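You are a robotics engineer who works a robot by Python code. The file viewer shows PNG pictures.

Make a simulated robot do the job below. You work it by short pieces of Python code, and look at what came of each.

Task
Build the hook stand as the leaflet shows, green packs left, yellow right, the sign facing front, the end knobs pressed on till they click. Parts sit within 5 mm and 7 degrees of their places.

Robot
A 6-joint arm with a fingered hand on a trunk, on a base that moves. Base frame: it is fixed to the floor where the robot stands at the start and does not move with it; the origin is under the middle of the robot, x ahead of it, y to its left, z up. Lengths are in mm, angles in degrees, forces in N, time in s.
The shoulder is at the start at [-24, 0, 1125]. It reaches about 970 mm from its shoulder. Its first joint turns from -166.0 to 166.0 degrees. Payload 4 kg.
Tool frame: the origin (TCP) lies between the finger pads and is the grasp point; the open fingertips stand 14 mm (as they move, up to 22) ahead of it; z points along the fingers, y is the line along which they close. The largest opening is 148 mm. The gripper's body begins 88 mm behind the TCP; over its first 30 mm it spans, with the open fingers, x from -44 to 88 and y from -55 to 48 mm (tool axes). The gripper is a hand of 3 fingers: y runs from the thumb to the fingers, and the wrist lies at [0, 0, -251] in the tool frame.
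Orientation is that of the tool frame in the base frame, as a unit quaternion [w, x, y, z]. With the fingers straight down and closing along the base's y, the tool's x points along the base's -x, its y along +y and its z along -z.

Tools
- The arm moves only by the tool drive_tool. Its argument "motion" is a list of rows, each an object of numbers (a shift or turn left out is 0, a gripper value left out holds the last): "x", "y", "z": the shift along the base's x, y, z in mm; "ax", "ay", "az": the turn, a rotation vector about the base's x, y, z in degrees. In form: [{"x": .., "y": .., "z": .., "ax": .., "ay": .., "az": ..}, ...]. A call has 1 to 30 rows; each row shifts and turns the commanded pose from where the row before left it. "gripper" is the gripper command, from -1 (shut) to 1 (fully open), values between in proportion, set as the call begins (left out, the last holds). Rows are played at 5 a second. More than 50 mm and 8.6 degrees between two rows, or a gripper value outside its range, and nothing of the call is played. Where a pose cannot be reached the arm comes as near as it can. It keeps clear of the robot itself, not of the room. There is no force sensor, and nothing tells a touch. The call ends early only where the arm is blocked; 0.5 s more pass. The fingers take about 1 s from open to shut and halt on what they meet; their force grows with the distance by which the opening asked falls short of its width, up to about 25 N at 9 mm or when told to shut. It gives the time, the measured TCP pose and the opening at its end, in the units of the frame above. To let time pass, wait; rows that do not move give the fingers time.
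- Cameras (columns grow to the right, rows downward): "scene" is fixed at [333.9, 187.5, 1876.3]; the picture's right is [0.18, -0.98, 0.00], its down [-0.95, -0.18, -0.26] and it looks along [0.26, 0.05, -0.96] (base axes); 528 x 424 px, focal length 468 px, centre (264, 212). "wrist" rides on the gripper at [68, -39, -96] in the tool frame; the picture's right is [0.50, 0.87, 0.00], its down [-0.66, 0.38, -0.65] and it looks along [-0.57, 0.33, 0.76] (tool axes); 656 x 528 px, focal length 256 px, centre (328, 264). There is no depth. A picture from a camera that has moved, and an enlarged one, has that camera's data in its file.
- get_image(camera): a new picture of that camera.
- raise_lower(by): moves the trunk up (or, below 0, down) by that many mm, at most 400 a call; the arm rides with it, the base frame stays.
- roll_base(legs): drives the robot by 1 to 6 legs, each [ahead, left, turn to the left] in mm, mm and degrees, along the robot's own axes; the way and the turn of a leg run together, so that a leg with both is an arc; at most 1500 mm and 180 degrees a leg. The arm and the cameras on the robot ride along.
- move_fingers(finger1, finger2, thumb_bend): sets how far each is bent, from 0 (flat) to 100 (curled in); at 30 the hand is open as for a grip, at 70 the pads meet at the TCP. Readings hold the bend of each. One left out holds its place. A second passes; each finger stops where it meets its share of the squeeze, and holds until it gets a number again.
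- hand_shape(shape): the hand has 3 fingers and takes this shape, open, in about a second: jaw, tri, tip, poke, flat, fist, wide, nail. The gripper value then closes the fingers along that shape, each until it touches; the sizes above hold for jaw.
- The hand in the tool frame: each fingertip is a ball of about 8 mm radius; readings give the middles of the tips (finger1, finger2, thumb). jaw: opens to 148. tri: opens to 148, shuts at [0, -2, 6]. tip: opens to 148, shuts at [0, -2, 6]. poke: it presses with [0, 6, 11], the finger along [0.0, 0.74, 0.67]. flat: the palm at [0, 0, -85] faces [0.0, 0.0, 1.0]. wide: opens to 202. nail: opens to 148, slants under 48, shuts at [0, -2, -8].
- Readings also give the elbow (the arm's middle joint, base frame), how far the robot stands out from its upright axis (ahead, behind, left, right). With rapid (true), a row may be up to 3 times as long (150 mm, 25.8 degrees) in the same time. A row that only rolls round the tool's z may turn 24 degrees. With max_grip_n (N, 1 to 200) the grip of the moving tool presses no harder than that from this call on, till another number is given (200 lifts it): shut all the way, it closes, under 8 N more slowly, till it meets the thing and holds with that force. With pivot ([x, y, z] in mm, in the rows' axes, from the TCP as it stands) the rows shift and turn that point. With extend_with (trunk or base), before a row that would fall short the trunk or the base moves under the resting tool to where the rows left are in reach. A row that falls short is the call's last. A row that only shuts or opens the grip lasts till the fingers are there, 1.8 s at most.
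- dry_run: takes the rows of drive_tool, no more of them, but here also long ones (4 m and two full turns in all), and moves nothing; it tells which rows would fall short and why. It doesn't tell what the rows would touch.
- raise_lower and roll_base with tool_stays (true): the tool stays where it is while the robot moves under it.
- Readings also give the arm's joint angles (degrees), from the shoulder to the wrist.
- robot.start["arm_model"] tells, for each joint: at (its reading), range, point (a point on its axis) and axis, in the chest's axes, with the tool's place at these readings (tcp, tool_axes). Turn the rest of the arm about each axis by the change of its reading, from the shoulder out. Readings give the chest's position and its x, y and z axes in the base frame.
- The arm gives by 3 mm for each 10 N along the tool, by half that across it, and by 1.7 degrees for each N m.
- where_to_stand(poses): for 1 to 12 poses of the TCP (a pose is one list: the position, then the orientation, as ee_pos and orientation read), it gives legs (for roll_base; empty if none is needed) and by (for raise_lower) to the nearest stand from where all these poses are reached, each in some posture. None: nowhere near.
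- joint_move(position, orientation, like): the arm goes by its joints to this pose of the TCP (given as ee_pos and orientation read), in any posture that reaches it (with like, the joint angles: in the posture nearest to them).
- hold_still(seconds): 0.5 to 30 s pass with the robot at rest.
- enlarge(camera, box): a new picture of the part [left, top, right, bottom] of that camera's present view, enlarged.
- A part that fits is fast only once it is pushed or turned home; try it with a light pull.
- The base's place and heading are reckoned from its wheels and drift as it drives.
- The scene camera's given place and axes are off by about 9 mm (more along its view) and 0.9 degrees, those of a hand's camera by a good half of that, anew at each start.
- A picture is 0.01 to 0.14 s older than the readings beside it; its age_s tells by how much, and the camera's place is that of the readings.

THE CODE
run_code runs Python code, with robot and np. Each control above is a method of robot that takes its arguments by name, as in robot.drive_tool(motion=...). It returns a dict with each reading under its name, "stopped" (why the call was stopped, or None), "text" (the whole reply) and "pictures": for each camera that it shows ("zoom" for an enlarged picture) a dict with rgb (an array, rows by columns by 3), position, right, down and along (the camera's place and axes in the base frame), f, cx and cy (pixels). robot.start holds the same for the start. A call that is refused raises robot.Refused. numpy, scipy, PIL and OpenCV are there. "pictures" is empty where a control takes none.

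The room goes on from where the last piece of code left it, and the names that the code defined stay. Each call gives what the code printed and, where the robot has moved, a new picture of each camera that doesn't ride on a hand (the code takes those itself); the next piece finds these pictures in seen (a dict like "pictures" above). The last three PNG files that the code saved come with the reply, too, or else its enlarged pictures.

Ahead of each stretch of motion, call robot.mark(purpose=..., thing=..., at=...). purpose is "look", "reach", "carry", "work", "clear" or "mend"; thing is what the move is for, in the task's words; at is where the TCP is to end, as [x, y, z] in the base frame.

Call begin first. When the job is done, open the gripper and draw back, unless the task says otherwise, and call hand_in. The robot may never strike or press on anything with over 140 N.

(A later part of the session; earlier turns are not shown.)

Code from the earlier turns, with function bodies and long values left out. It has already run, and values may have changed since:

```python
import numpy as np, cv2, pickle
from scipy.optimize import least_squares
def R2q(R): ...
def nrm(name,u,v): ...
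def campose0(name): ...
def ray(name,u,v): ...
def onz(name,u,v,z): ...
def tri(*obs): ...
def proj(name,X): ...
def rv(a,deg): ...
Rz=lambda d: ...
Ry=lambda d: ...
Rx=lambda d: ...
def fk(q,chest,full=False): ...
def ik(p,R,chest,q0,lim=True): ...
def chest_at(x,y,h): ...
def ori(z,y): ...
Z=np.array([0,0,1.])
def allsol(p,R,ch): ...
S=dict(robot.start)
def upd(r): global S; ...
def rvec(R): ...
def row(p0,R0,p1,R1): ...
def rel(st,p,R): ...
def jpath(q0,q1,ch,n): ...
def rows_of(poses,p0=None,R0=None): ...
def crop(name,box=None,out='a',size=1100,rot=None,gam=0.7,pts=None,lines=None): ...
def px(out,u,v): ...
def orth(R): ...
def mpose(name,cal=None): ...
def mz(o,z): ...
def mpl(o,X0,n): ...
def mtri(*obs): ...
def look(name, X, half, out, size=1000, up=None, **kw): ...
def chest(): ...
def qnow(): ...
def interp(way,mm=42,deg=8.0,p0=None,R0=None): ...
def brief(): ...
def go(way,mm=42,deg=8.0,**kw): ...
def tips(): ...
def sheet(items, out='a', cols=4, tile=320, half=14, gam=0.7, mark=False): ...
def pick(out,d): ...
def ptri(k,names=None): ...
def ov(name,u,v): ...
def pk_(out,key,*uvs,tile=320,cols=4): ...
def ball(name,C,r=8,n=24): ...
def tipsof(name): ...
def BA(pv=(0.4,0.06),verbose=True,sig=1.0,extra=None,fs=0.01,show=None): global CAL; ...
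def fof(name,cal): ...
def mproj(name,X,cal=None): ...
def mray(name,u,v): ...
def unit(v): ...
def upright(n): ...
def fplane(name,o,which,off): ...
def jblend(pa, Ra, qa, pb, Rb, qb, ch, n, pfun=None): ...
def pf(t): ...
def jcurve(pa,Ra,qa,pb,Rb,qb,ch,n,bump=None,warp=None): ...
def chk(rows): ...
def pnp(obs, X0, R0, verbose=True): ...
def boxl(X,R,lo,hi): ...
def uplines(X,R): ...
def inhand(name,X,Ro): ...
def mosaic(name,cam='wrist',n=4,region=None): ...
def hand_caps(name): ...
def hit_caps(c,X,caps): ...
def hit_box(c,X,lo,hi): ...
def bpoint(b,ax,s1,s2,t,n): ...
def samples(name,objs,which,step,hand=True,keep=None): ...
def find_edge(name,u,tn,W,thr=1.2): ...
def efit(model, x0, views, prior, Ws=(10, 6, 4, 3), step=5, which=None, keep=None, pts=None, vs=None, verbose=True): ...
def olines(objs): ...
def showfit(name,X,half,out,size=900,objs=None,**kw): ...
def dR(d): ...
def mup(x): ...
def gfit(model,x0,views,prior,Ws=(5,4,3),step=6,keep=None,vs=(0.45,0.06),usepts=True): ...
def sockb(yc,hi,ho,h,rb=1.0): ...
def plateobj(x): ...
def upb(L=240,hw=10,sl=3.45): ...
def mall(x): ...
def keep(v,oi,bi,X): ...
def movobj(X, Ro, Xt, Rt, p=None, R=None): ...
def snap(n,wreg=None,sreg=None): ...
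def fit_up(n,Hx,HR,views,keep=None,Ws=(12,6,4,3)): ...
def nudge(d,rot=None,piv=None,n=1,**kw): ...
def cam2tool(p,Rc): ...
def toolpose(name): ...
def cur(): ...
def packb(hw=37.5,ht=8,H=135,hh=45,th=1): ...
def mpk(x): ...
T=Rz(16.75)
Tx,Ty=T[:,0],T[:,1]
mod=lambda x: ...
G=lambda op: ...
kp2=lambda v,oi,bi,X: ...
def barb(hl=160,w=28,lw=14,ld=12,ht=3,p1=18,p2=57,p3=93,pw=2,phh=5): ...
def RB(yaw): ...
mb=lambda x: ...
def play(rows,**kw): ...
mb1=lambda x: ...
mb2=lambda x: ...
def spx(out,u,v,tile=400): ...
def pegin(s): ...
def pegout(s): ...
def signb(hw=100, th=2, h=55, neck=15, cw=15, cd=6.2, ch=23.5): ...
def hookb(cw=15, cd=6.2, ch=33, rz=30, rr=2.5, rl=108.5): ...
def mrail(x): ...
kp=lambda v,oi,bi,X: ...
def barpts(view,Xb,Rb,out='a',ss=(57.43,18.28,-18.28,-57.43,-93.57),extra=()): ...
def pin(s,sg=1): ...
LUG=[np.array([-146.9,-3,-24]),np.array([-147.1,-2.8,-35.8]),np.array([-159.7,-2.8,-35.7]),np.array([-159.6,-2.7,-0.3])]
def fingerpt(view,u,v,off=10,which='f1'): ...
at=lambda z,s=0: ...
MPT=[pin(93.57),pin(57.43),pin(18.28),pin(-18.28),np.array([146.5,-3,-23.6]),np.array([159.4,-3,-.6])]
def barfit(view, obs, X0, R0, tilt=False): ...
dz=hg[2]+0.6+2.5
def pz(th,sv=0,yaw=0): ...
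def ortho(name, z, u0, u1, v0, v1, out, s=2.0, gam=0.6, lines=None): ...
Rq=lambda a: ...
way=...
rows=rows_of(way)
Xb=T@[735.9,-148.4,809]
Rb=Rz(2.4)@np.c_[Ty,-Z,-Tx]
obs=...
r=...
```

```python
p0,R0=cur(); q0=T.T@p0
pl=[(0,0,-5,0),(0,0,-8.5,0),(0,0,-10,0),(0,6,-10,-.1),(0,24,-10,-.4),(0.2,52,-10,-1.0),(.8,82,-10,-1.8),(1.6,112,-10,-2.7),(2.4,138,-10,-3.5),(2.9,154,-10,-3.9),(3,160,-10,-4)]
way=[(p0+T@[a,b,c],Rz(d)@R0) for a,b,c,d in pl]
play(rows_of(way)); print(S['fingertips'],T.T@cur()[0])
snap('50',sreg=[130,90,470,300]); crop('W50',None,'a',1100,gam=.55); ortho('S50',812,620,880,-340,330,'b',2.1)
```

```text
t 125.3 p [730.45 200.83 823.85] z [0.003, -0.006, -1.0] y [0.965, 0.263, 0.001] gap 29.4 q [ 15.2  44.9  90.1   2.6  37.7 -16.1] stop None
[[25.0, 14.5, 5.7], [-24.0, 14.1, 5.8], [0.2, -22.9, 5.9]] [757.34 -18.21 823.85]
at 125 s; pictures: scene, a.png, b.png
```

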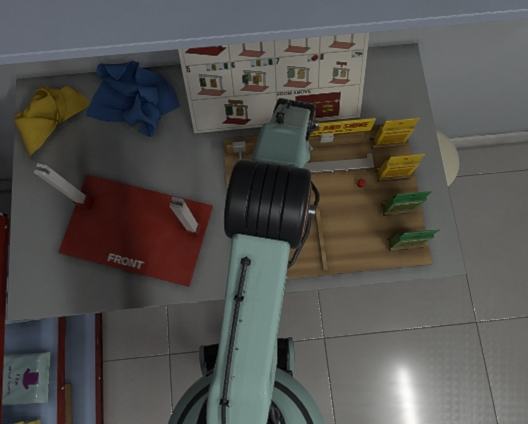

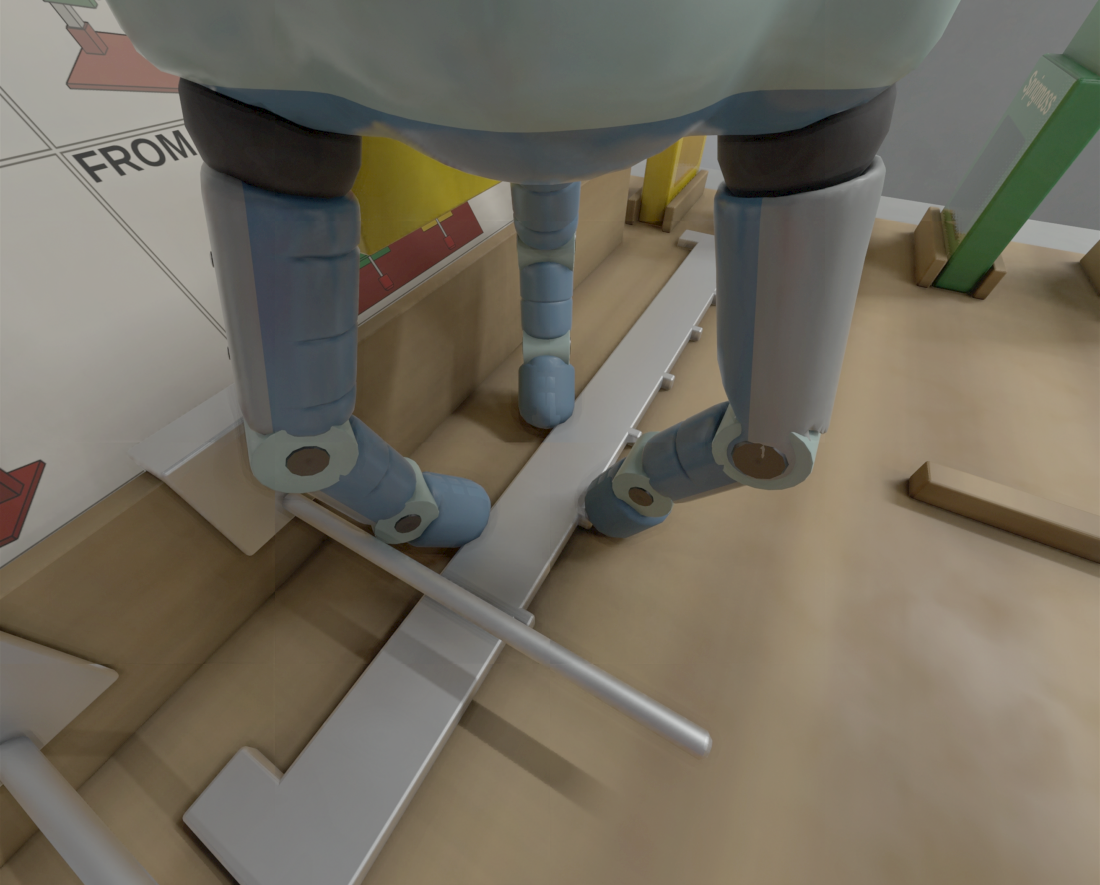

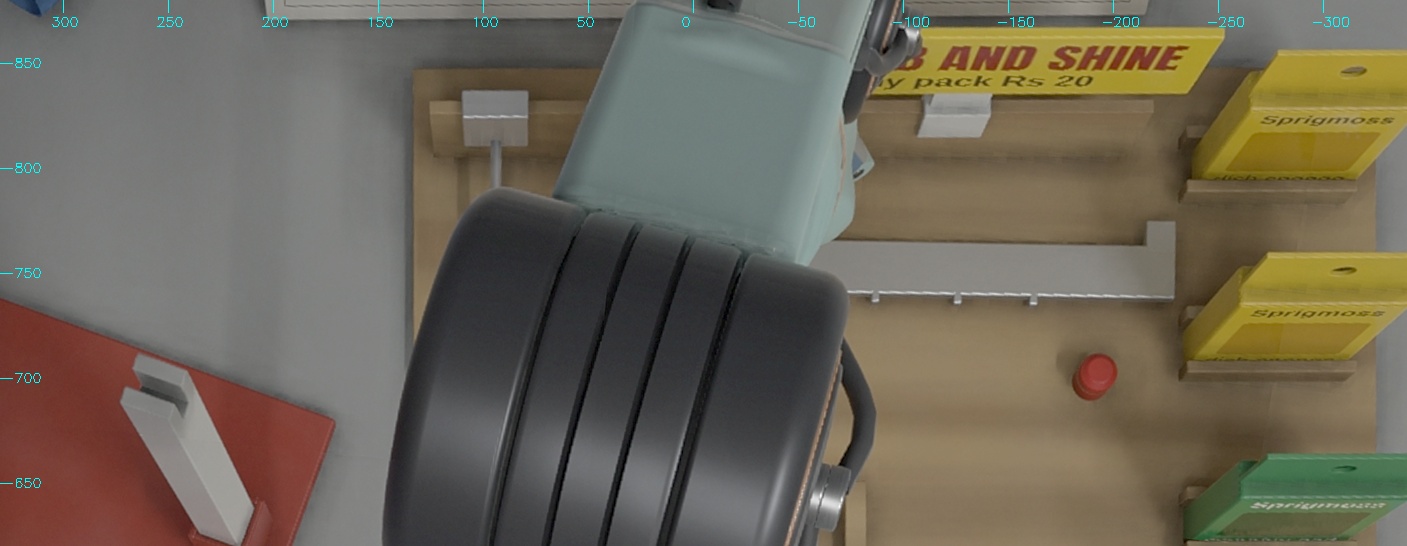

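```python
Xb=T@[740.3,-68.7,809]; Rb=Rz(-1.0)@np.c_[Ty,-Z,-Tx]
for m in ([-160,-3,0],[-160,-3,-36],[-93.57,-3,0]): print((T.T@(Xb+Rb@m)).round(1))
Rp=Rq(-25); pe=T@[742.5,-157,834]
robot.mark(purpose='mend',thing='crossbar',at=list(T@[743,-10,823]))
p0,R0=cur()
play([dict(z=4,x=-1.5*Ty[0],y=-1.5*Ty[1]),dict(z=7,x=-3*Ty[0],y=-3*Ty[1])])
way=[(T@[753,-45,835],Rq(-5)),(T@[747,-80,835],Rq(-12)),(T@[744,-115,835],Rq(-19)),(T@[742.8,-144,834.5],Rq(-23.5)),(pe,Rp)]
rows=rows_of(way); chk(rows)
play(rows,gripper=G(9)); print(S['fingertips'])
upd(robot.move_fingers(finger2=29)); print(S['fingertips'],S['bend'],(tips()@T).round(1))
snap('51',sreg=[130,90,470,300]); crop('W51',None,'a',1100,gam=.55); ortho('S51',812,620,880,-340,330,'b',2.1)
```

```text
[ 737.5 -228.7  812. ]
[ 773.5 -229.3  812. ]
[ 738.7 -162.3  812. ]
t 126.3 p [732.   196.49 834.55] z [0.003, -0.005, -1.0] y [0.965, 0.263, 0.002] gap 29.5 q [ 15.8  43.9  90.    2.7  38.8 -16.7] stop None
5 rows; max 35.5 7.0
every row is in reach
fingertips at the last pose, as now bent (base frame): [[773.0, 86.0, 828.0], [766.0, 38.0, 828.0], [733.0, 68.0, 828.0]]
t 127.8 p [755.76  64.32 833.48] z [-0.009, 0.002, -1.0] y [0.989, -0.15, -0.009] gap 14.0 q [28.7 49.4 79.2  5.2 45.5 -7.2] stop None
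[[8.8, 5.1, -9.8], [-7.3, 5.5, -10.1], [0.1, -16.8, -9.0]]
[[5.5, 2.5, -12.3], [-28.8, 16.0, 2.8], [0.1, -9.7, -10.1]] [76.0, 58.0, 61.0] [[ 747.1 -152.   845.7]
 [ 744.5 -188.7  830.5]
 [ 733.8 -151.6  843.6]]
at 129 s; pictures: scene, a.png, b.png
```

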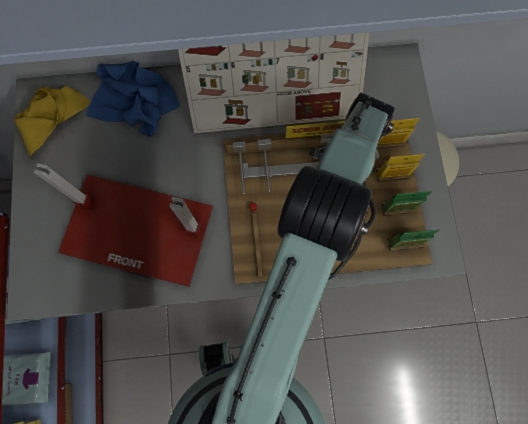

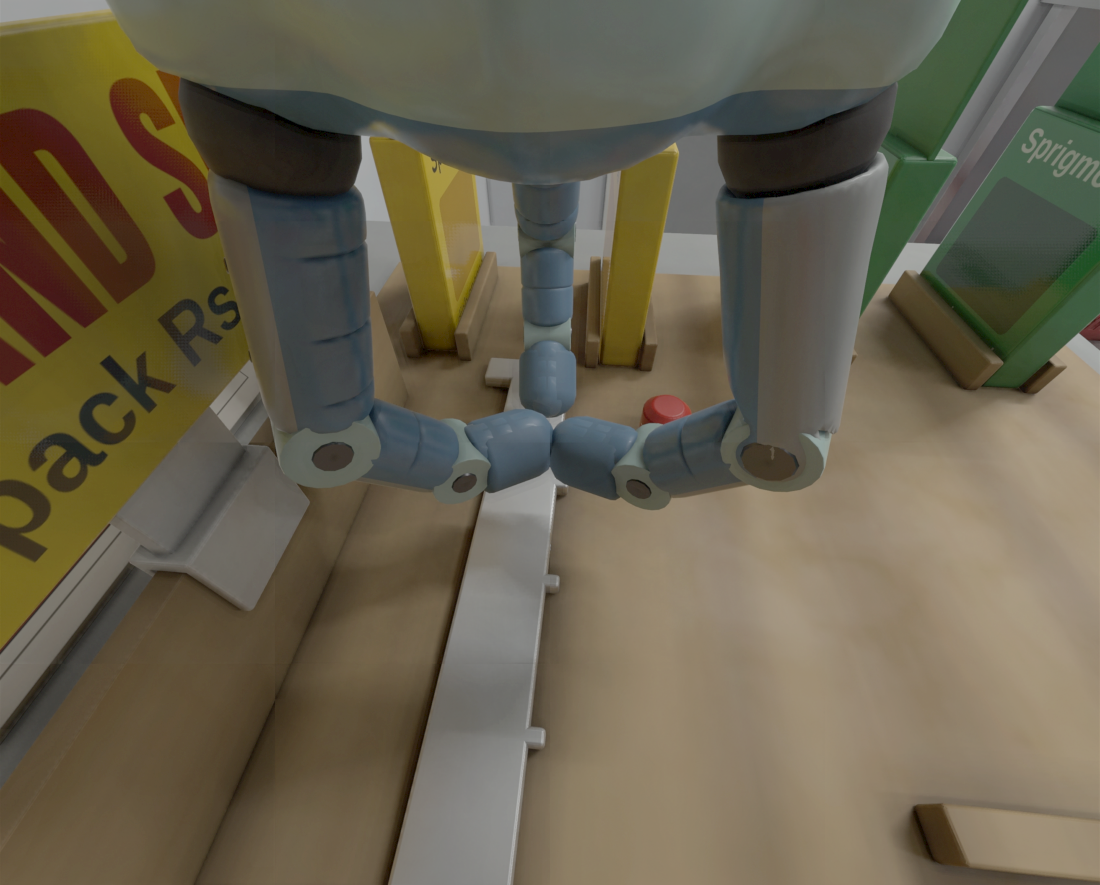

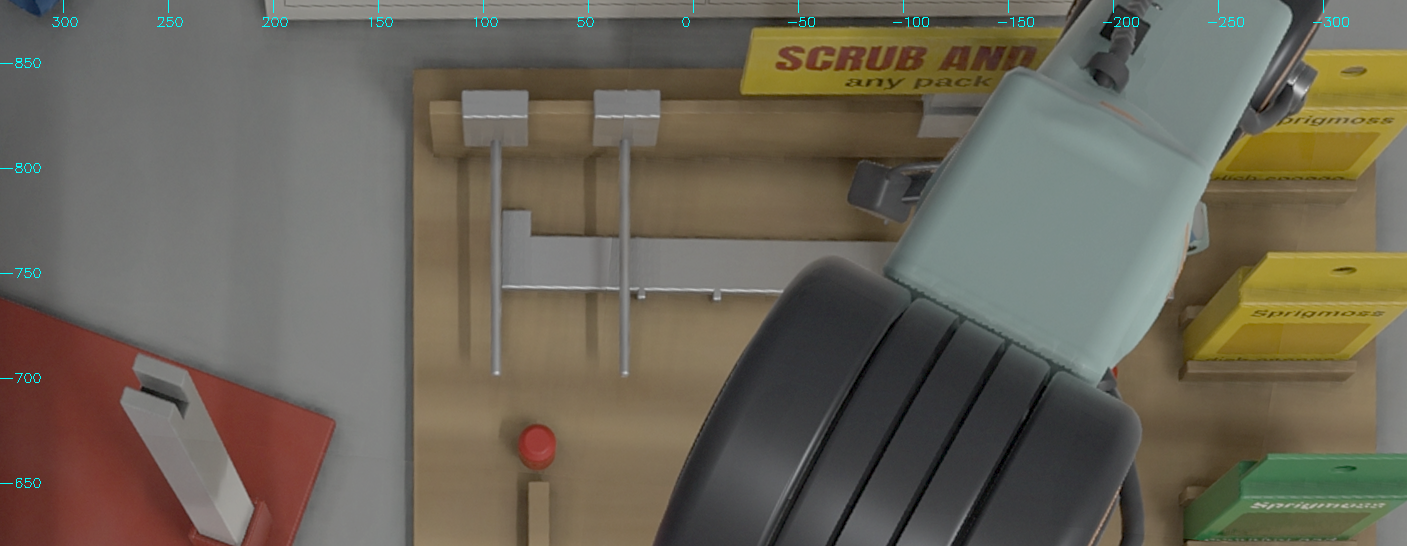

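```python
r=upd(robot.move_fingers(finger2=29)); print(r['text']); print((tips()@T).round(1))
snap('52',sreg=[264,0,528,212]); crop('W52',None,'a',1100,gam=.55); look('S52',T@[760,-170,900],110,'b',1000,gam=.6);
```

```text
time: 130.4
ee_pos: [756.5, 64.6, 834.1]
orientation: [-0.004, 0.757, 0.653, -0.003]
finger_gap: 0.0
shape: fingers
bend: [76.0, 42.0, 62.0]
fingertips: [[5.5, 2.5, -12.3], [-51.2, 30.0, 6.2], [0.1, -9.7, -10.1]]
joint angles: [28.7, 49.3, 0.0, 79.3, 5.1, 45.4, -7.2]
elbow: [497.5, 133.6, 1305.1]
trunk travel left (down, up): [-275.0, 42.0]
robot x, y, heading: [197.1, 199.3, 16.5]
stands out: [563.0, 278.0, 342.0, 370.0]
chest position: [140.7, 186.2, 1128.8]
chest axes: [[0.9513, 0.2786, -0.1322], [-0.2811, 0.9597, 0.0], [0.1269, 0.0372, 0.9912]]
[[ 747.1 -152.   845.7]
 [ 747.6 -214.9  826.9]
 [ 733.7 -151.6  843.6]]
at 130 s; pictures: scene, a.png, b.png
```

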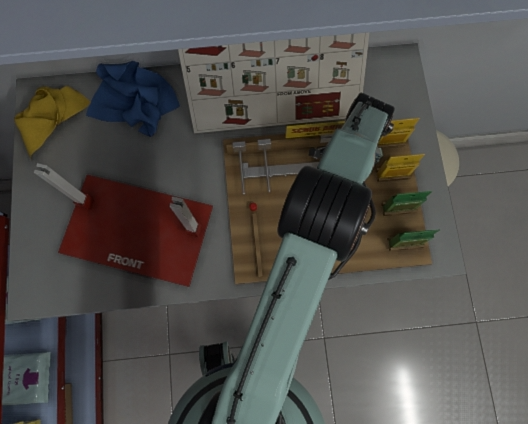

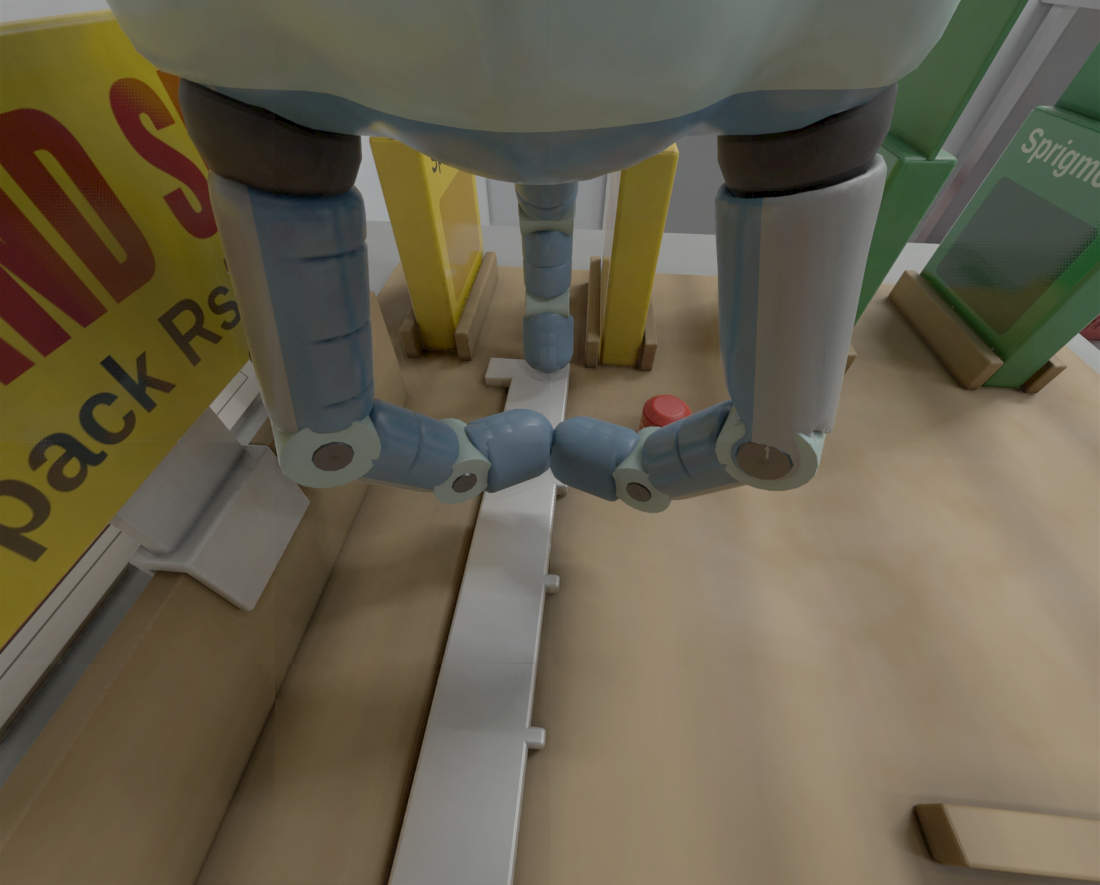

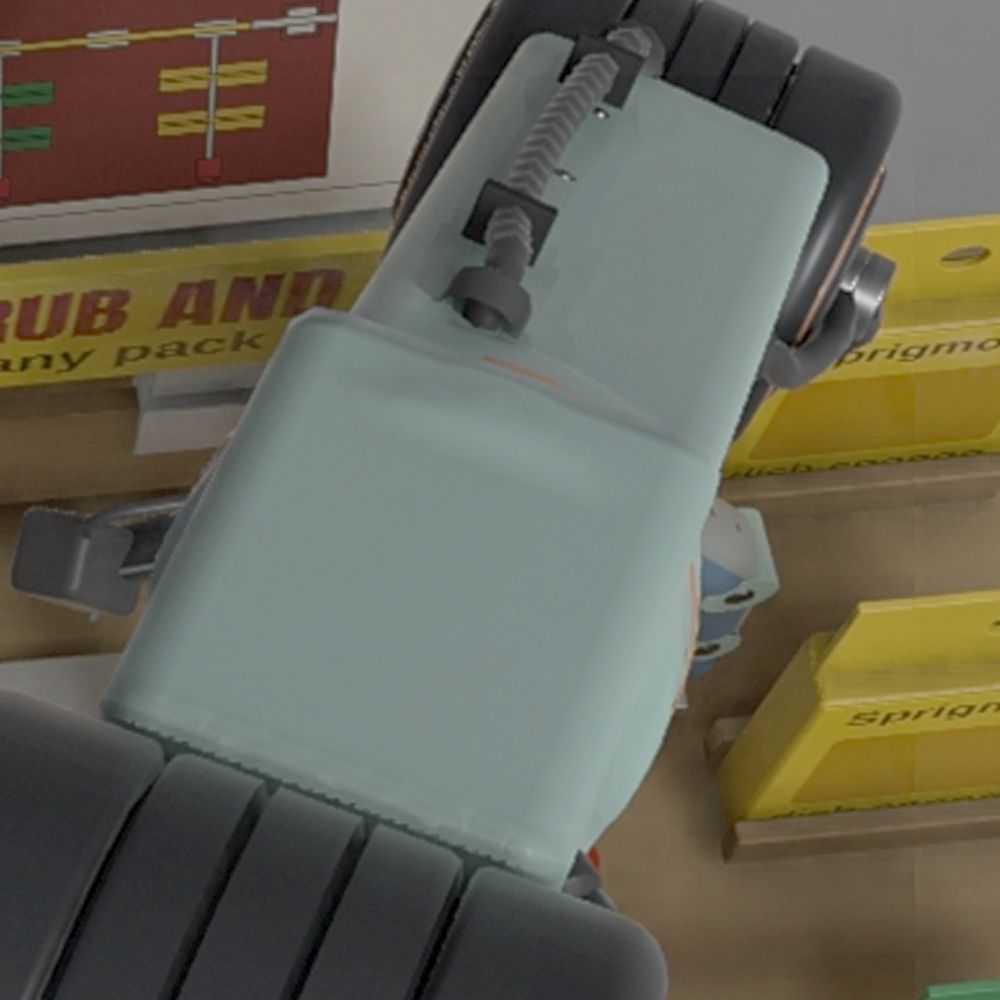

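```python
r=upd(robot.move_fingers(finger2=29)); t2=tips()[1]@T; print(S['bend'],t2)
assert t2[1]<-237
p0,R0=cur(); dv=min(0,-241.5-t2[1]); dz=817.4-t2[2]; print(dv,dz)
pl=[(0,dv,dz*.5),(0,dv,dz*.88),(0,dv+1,dz),(0,6,dz),(.2,22,dz),(.6,48,dz),(1.1,76,dz),(1.6,104,dz),(2,128,dz),(2.3,143,dz),(2.4,148,dz)]
play(rows_of([(p0+T@np.array(a),R0) for a in pl])); print(S['fingertips'],(tips()@T).round(1))
snap('53',sreg=[130,90,470,300]); crop('W53',None,'a',1100,gam=.55); ortho('S53',812,620,880,-340,330,'b',2.1)
```

```text
[76.0, 32.0, 63.0] [ 749.01 -231.97  825.47]
Traceback (most recent call last):
  File "code117", line 2, in <module>
    assert t2[1]<-237
           ^^^^^^^^^^
AssertionError
at 132 s; pictures: scene
```

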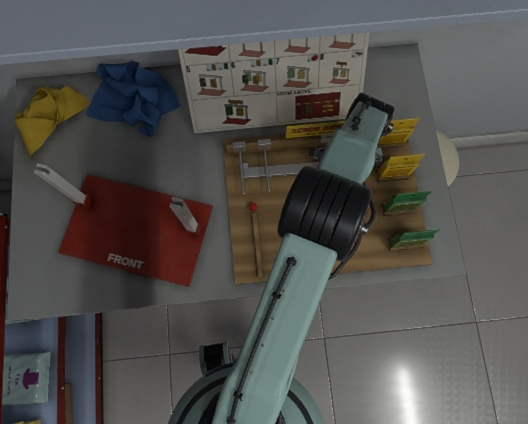

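```python
d=-3*Ty
play([dict(x=d[0],y=d[1],z=-1.5),{},{}]); t2=tips()[1]@T; print(S['bend'],S['fingertips'],t2)
if t2[1]<-236:
    p0,R0=cur(); dv=min(0,-241.5-t2[1]); dz=817.4-t2[2]; print(dv,dz)
    pl=[(0,dv,dz*.4),(0,dv,dz*.88),(0,dv+1,dz),(0,8,dz),(.2,24,dz),(.6,50,dz),(1.1,78,dz),(1.6,106,dz),(2,130,dz),(2.3,146,dz),(2.4,151,dz)]
    play(rows_of([(p0+T@np.array(a),R0) for a in pl])); print(S['fingertips'],(tips()@T).round(1))
snap('53',sreg=[130,90,470,300]); crop('W53',None,'a',1100,gam=.55); ortho('S53',812,620,880,-340,330,'b',2.1)
```

```text
t 132.4 p [757.23  61.88 832.28] z [-0.009, 0.003, -1.0] y [0.989, -0.148, -0.01] gap 0.0 q [28.9 49.8 78.6  5.1 45.7 -7.5] stop None
[76.0, 28.0, 62.0] [[5.5, 2.5, -12.3], [-73.1, 41.8, 4.9], [0.1, -9.7, -10.1]] [ 749.48 -242.89  826.82]
0 -9.420867334168406
t 135.0 p [715.95 207.55 824.15] z [-0.002, -0.004, -1.0] y [0.989, -0.149, -0.001] gap 0.0 q [14.6 43.4 93.4  2.8 36.   8.1] stop None
[[5.5, 2.5, -12.3], [-73.3, 43.1, 5.2], [0.1, -9.7, -10.1]] [[750.   -3.6 836.4]
 [753.  -92.3 819.2]
 [736.7  -3.3 834.3]]
at 135 s; pictures: scene, a.png, b.png
```

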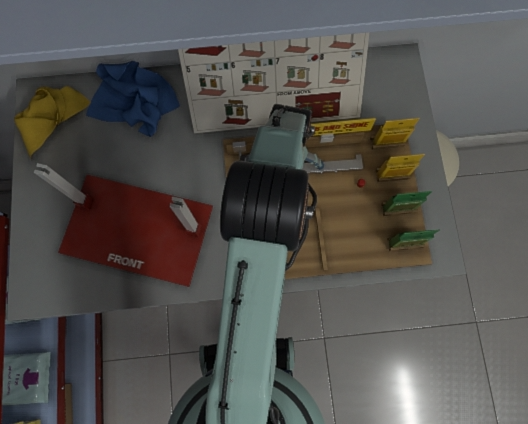

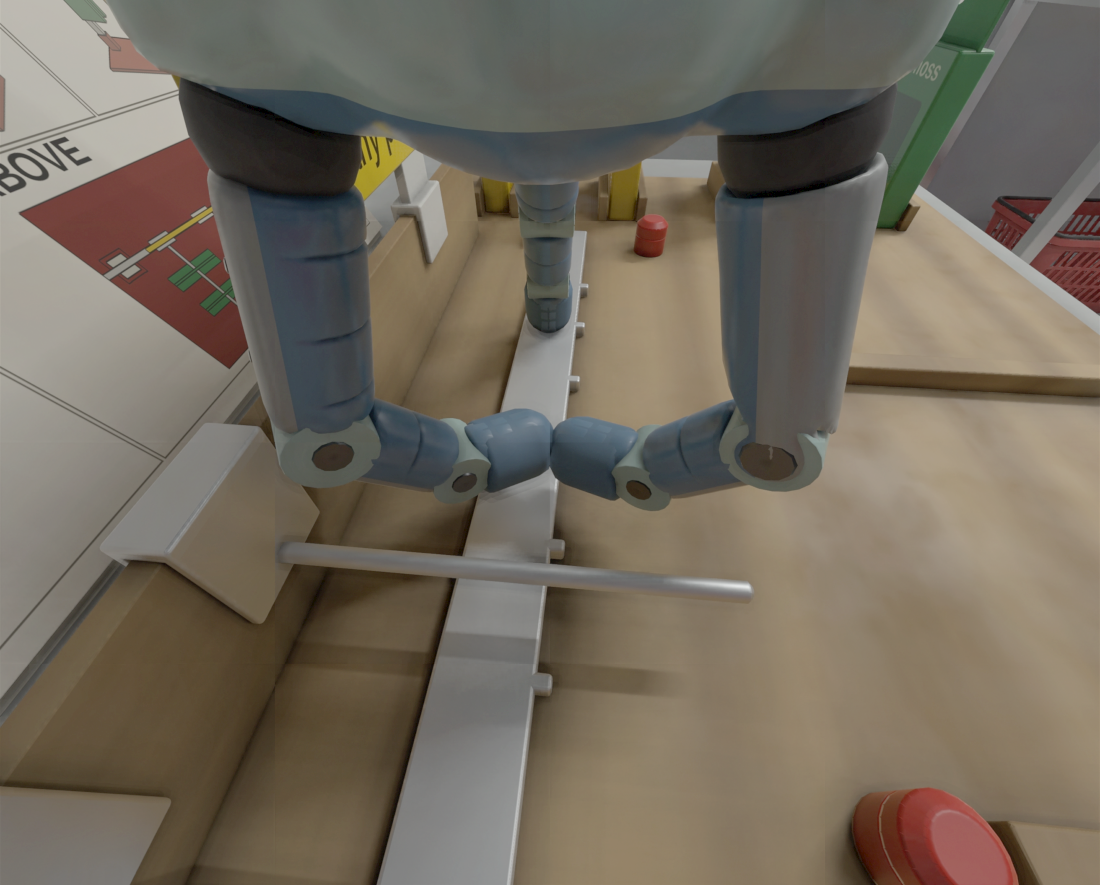

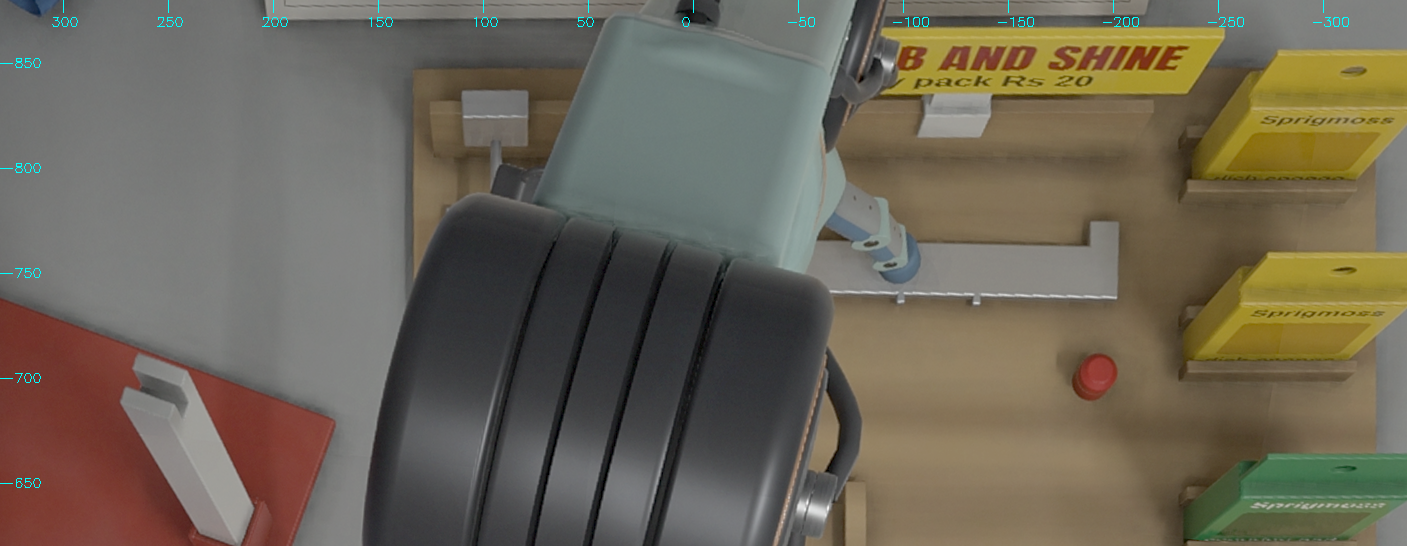

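```python
Xb=T@[740.8,-41.8,809]; Rb=Rz(-1.0)@np.c_[Ty,-Z,-Tx]
sheet([(str(s),'W53',Xb+Rb@pin(s),9) for s in (93.57,57.43,-18.28,-57.43,-93.57)]+[('tip','W53',tipsof('W53')[1],22)],'a',cols=3,tile=400,gam=.55)
look('S53',tipsof('W53')[1]+Z*25,45,'b',900,gam=.55,lines=ball('S53',tipsof('W53')[1]));
```

```text
at 135 s; pictures: a.png, b.png
```

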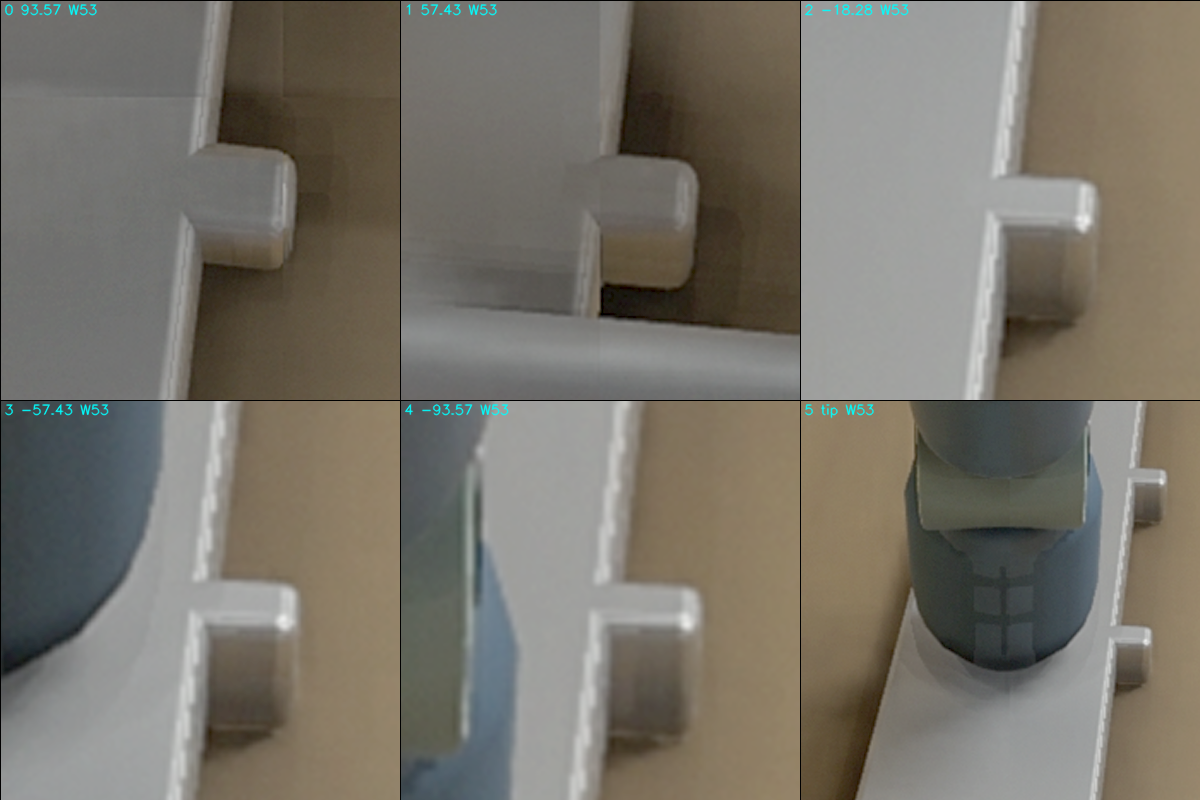

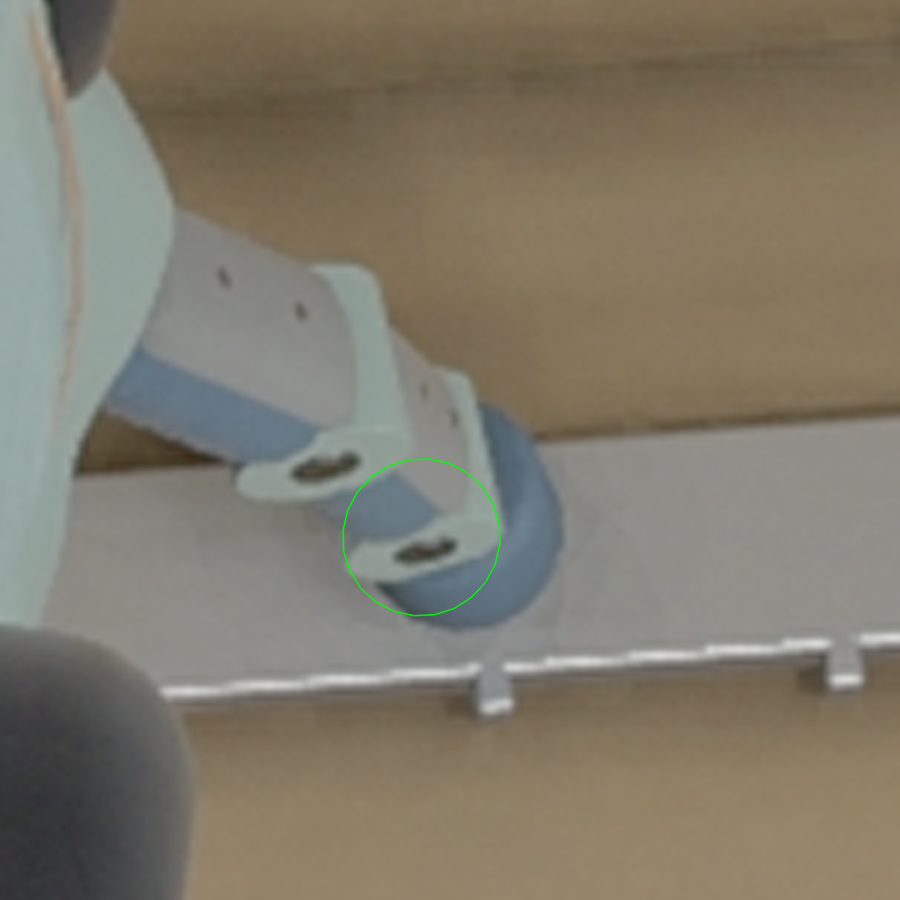

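```python
obs=[(pin(93.57),spx('a',183,210)),(pin(93.57,-1),spx('a',191,157)),(pin(57.43),spx('a',583,212)),(pin(-18.28),spx('a',987,211)),(pin(-57.43),spx('a',190,610)),(pin(-93.57),spx('a',590,608))]
Rb_=Rb
def f(x):
    R=Rz(x[3])@Rb; return np.concatenate([mproj(o[0],Xb+x[:3]+R@m)-o[1:] for m,o in obs])
s=least_squares(f,np.zeros(4)); print(T.T@s.x[:3],s.x[3],s.fun.round(1))
p,R=toolpose('W53'); er=np.array([-.866,.5,0]); n=np.array([-.5,-.866,0])
for uv,off in [((325,467),9.5),((425,551),8)]:
    X=R.T@(mpl(px('b',*uv),p+R@(n*off),R@n)-p); print(X@er,X[2])
print(S['fingertips'][1],np.array(S['fingertips'][1])@er)
```

```text
[ 0.55  0.65 -0.11] -0.0934578001668463 [ 0.1 -2.3  0.3  2.6 -0.5 -0.4 -0.1  0.1  0.2  0.1  0.  -0.1]
67.0569893416502 -49.74426492463604
81.17428564239425 -15.619779023845261
[-73.3, 43.1, 5.2] 85.0278
at 135 s; pictures: none, as the robot has not moved
```

```python
p0,R0=cur(); tp=np.array([-73.3,43.1,5.2]); Rt=rv(Tx,12)@Rq(-25)
def tipat(u,v,z,R): return T@[u,v,z]-R@tp,R
mid=lambda t: dR(t*rvec(Rt@R0.T))@R0
way=[tipat(753,-96,824,R0),tipat(752,-125,825,mid(.3)),tipat(751.3,-165,825,mid(.65)),tipat(750.5,-200,824.5,mid(.92)),tipat(750.3,-214,822,Rt),tipat(750.3,-215,816.5,Rt),tipat(750.3,-214,813.6,Rt)]
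for v in (-206,-190,-166,-140,-114,-88,-66,-53,-48): way.append(tipat(750.3+(v+210)*0.022,v,813.6,Rt))
rows=rows_of(way); rows[0]['z']+=1.3; chk(rows)
robot.mark(purpose='mend',thing='crossbar',at=list(way[-1][0]))
play(rows); print(S['fingertips'],(tips()@T).round(1))
snap('54',sreg=[130,90,470,300]); crop('W54',None,'a',1100,gam=.55); ortho('S54',812,620,880,-340,330,'b',2.1)
```

```text
16 rows; max 41.5 4.3
every row is in reach
fingertips at the last pose, as now bent (base frame): [[709.0, 249.0, 849.0], [736.0, 171.0, 813.0], [695.0, 246.0, 848.0]]
t 138.6 p [704.64 247.66 837.96] z [-0.06, 0.196, -0.979] y [0.987, -0.133, -0.087] gap 0.0 q [15.8 42.8 92.9 20.1 42.2 -6.9] stop None
[[5.5, 2.5, -12.3], [-71.2, 40.4, 5.8], [0.1, -9.7, -10.1]] [[750.7  35.4 850.8]
 [752.8 -44.6 815.5]
 [737.4  36.1 848.7]]
at 139 s; pictures: scene, a.png, b.png
```

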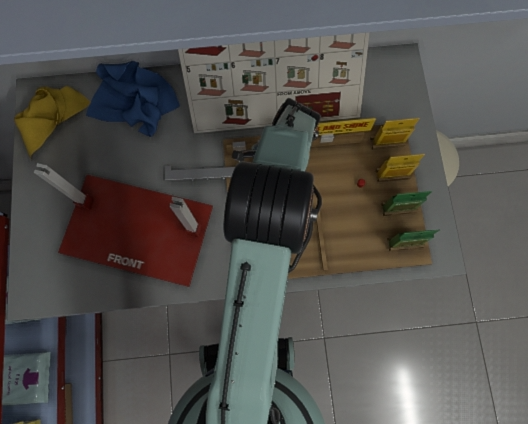

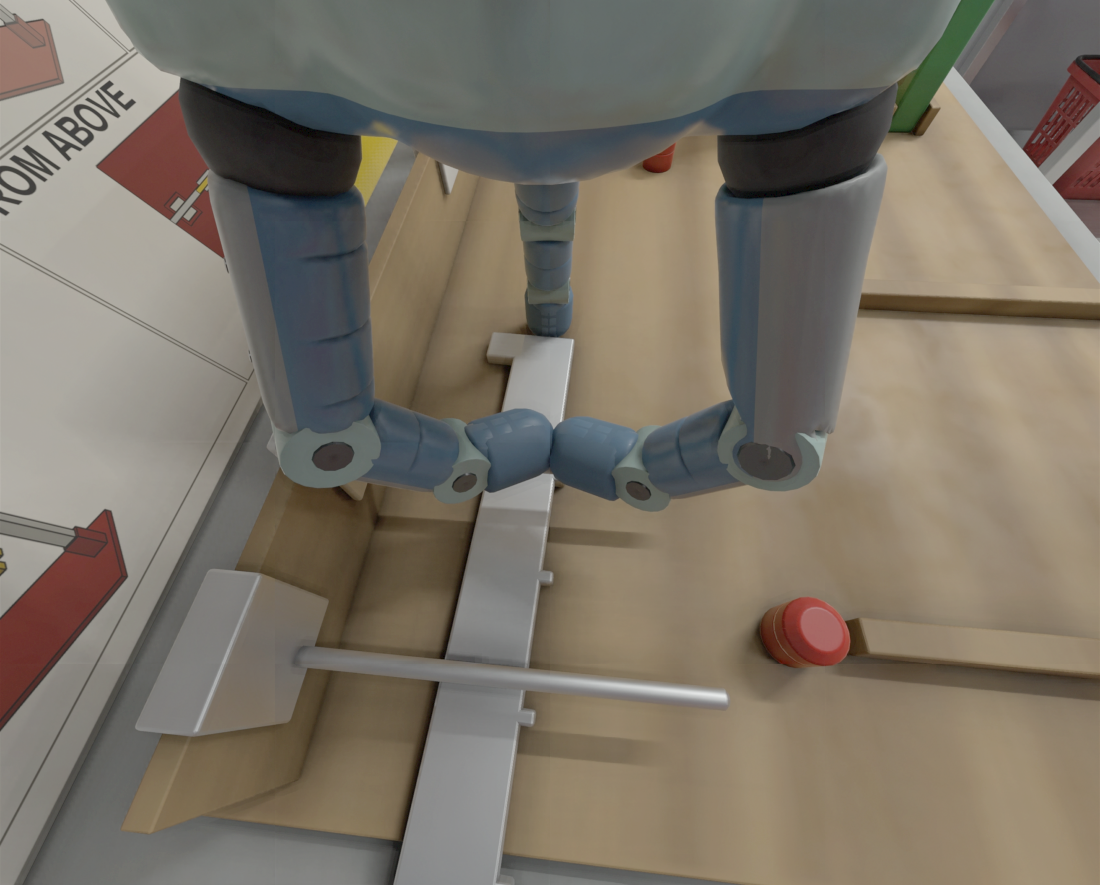

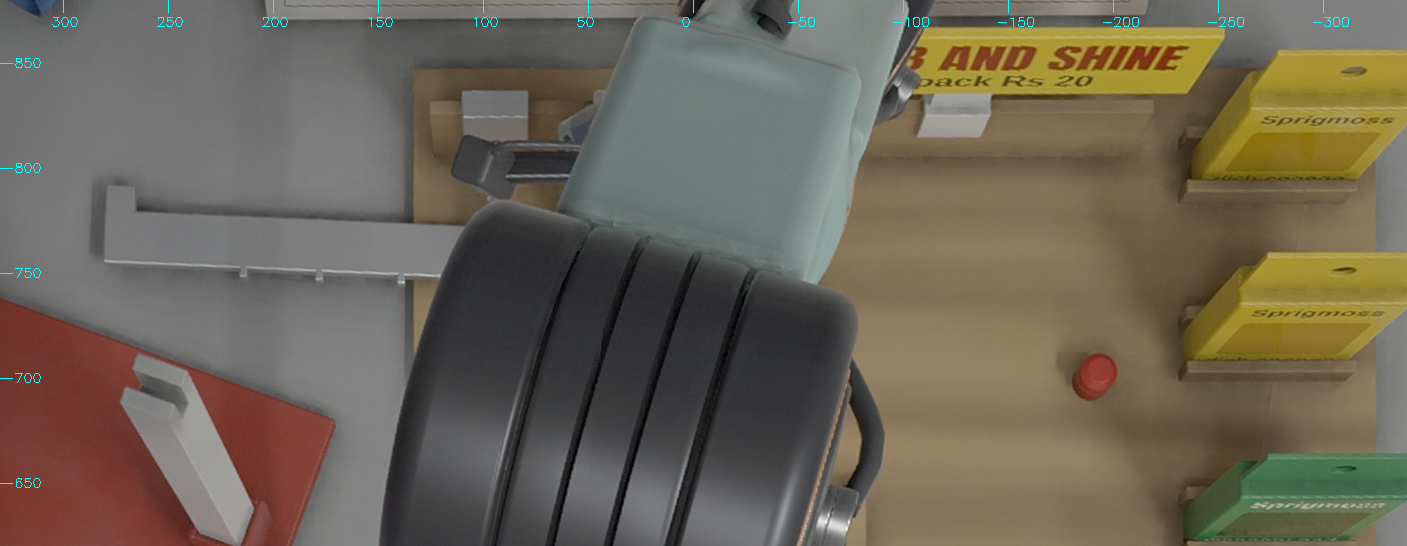

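```python
p0,R0=cur()
rows=rows_of([(p0+T@[.2,6,0],R0),(p0+T@[.2,5,3],R0),(p0+T@[0,2,20],R0)])
play(rows)
Xb=T@[748.6,126.5,809]; Rb=Rz(-2.5)@np.c_[Ty,-Z,-Tx]; b1,b2,b3=Rb.T
Rd=ori(-Z,-b3); pg=Xb+71*b1-15*b3; pg[2]=817
robot.mark(purpose='reach',thing='crossbar',at=list(pg))
p0,R0=cur(); mid=lambda t: dR(t*rvec(Rd@R0.T))@R0
way=[(T@[745,52,874],mid(.15)),(T@[748,88,880],mid(.38)),(T@[754,128,880],mid(.62)),(T@[761,166,874],mid(.85)),(pg+[0,0,45]-8*b1,mid(.97)),(pg+[0,0,32],Rd)]
rows=rows_of(way); chk(rows)
play(rows,gripper=G(66),max_grip_n=20); print(S['fingertips'],S['bend'])
snap('55',sreg=[130,90,470,300]); crop('W55',None,'a',1100,gam=.55); barpts('W55',Xb,Rb,'b',ss=(93.57,57.43,18.28,-18.28),extra=[('lug','W55',Xb+Rb@[153,-3,-20],25)])
```

```text
t 139.7 p [704.03 247.16 858.25] z [-0.062, 0.209, -0.976] y [0.987, -0.132, -0.091] gap 0.0 q [16.1 40.7 93.3 20.5 44.3 -7. ] stop None
6 rows; max 40.4 6.2
every row is in reach
fingertips at the last pose, as now bent (base frame): [[679.0, 417.0, 859.0], [732.0, 355.0, 839.0], [668.0, 409.0, 858.0]]
t 141.2 p [678.83 410.46 847.88] z [-0.003, -0.004, -1.0] y [0.969, 0.246, -0.004] gap 65.8 q [-7.  41.3 92.  -1.7 39.4 10.4] stop None
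[[34.8, 20.4, 1.2], [-35.1, 20.8, 2.1], [0.5, -42.0, 1.8]] [53.0, 53.0, 48.0]
at 141 s; pictures: scene, a.png, b.png
```

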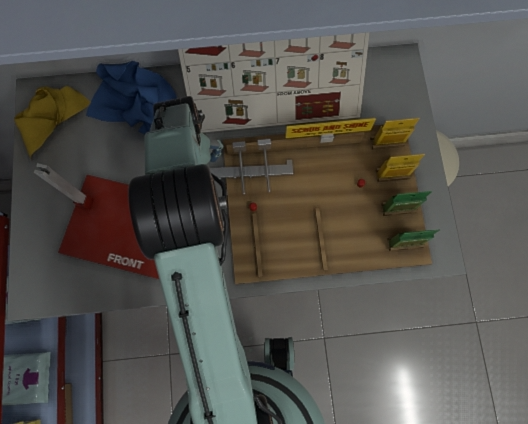

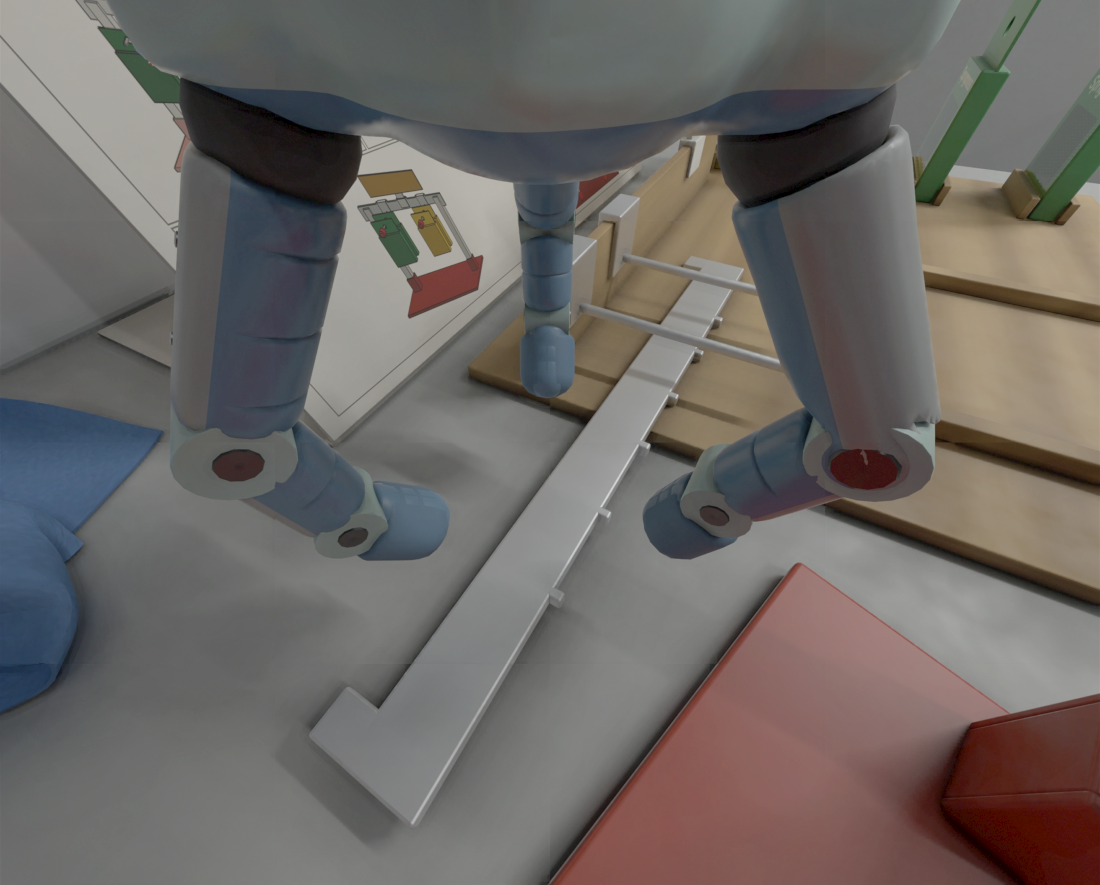

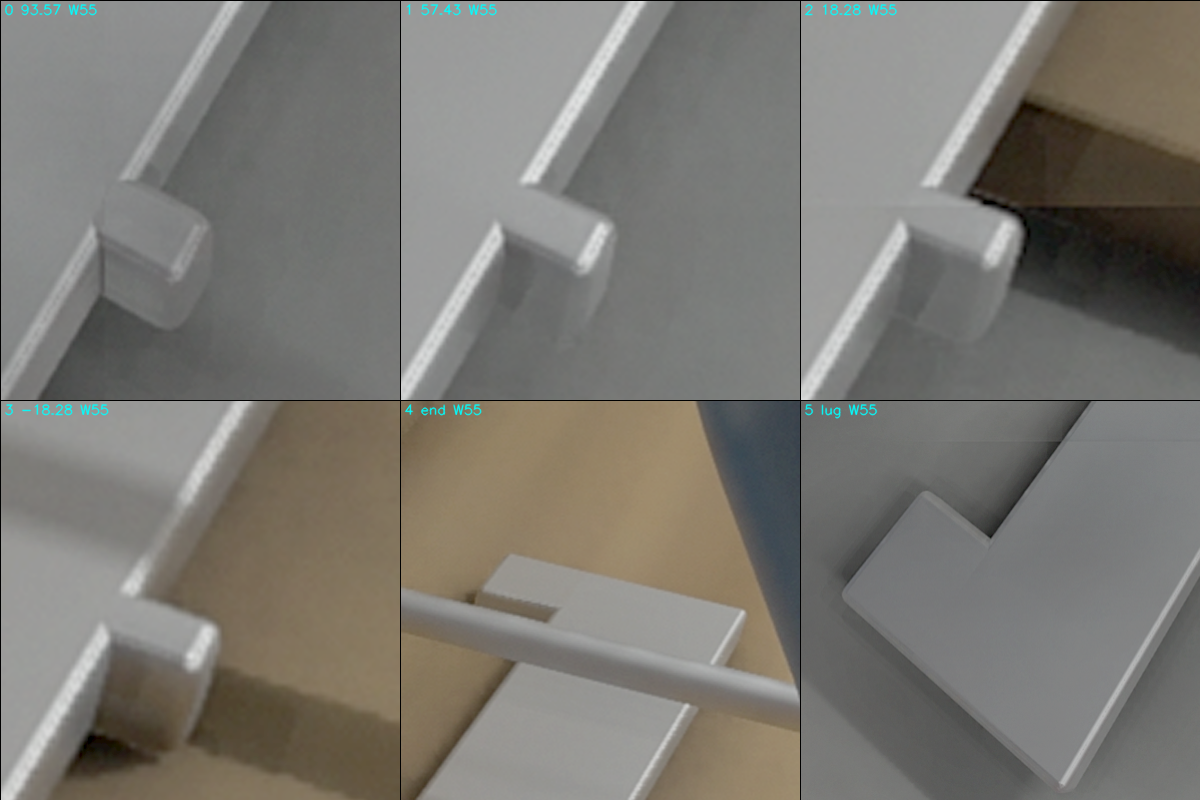

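```python
obs=[(pin(93.57),spx('b',96,227)),(pin(93.57,-1),spx('b',122,182)),(pin(57.43),spx('b',499,222)),(pin(57.43,-1),spx('b',521,184)),(pin(18.28),spx('b',904,222)),(pin(-18.28),spx('b',106,626)),(LUG[0],spx('b',563,608)),(LUG[1],spx('b',479,596)),(LUG[2],spx('b',512,555)),(LUG[3],spx('b',743,612)),(MPT[4],spx('b',988,546)),(MPT[5],spx('b',1063,783)),(np.array([159.5,-3,-35.4]),spx('b',847,596))]
X5,R5=barfit('W55',obs,Xb,Rb); print(rvec(R5@Rb.T))
upd(robot.move_fingers(finger1=53.5,finger2=53.5,thumb_bend=58)); print(S['fingertips'],S['bend'])
ortho('S55',812,620,880,-140,330,'b',2.6)
```

```text
res 6.2 tray [749.18 129.22 809.7 ] in hand [-68.83 -15.97  38.5 ] [-0.27  0.46  0.09]
[ 0.26  0.02 -0.11]
[[34.5, 20.3, 6.0], [-34.3, 19.4, 5.7], [0.0, -31.8, 6.6]] [53.0, 53.0, 57.0]
at 142 s; pictures: scene, b.png
```

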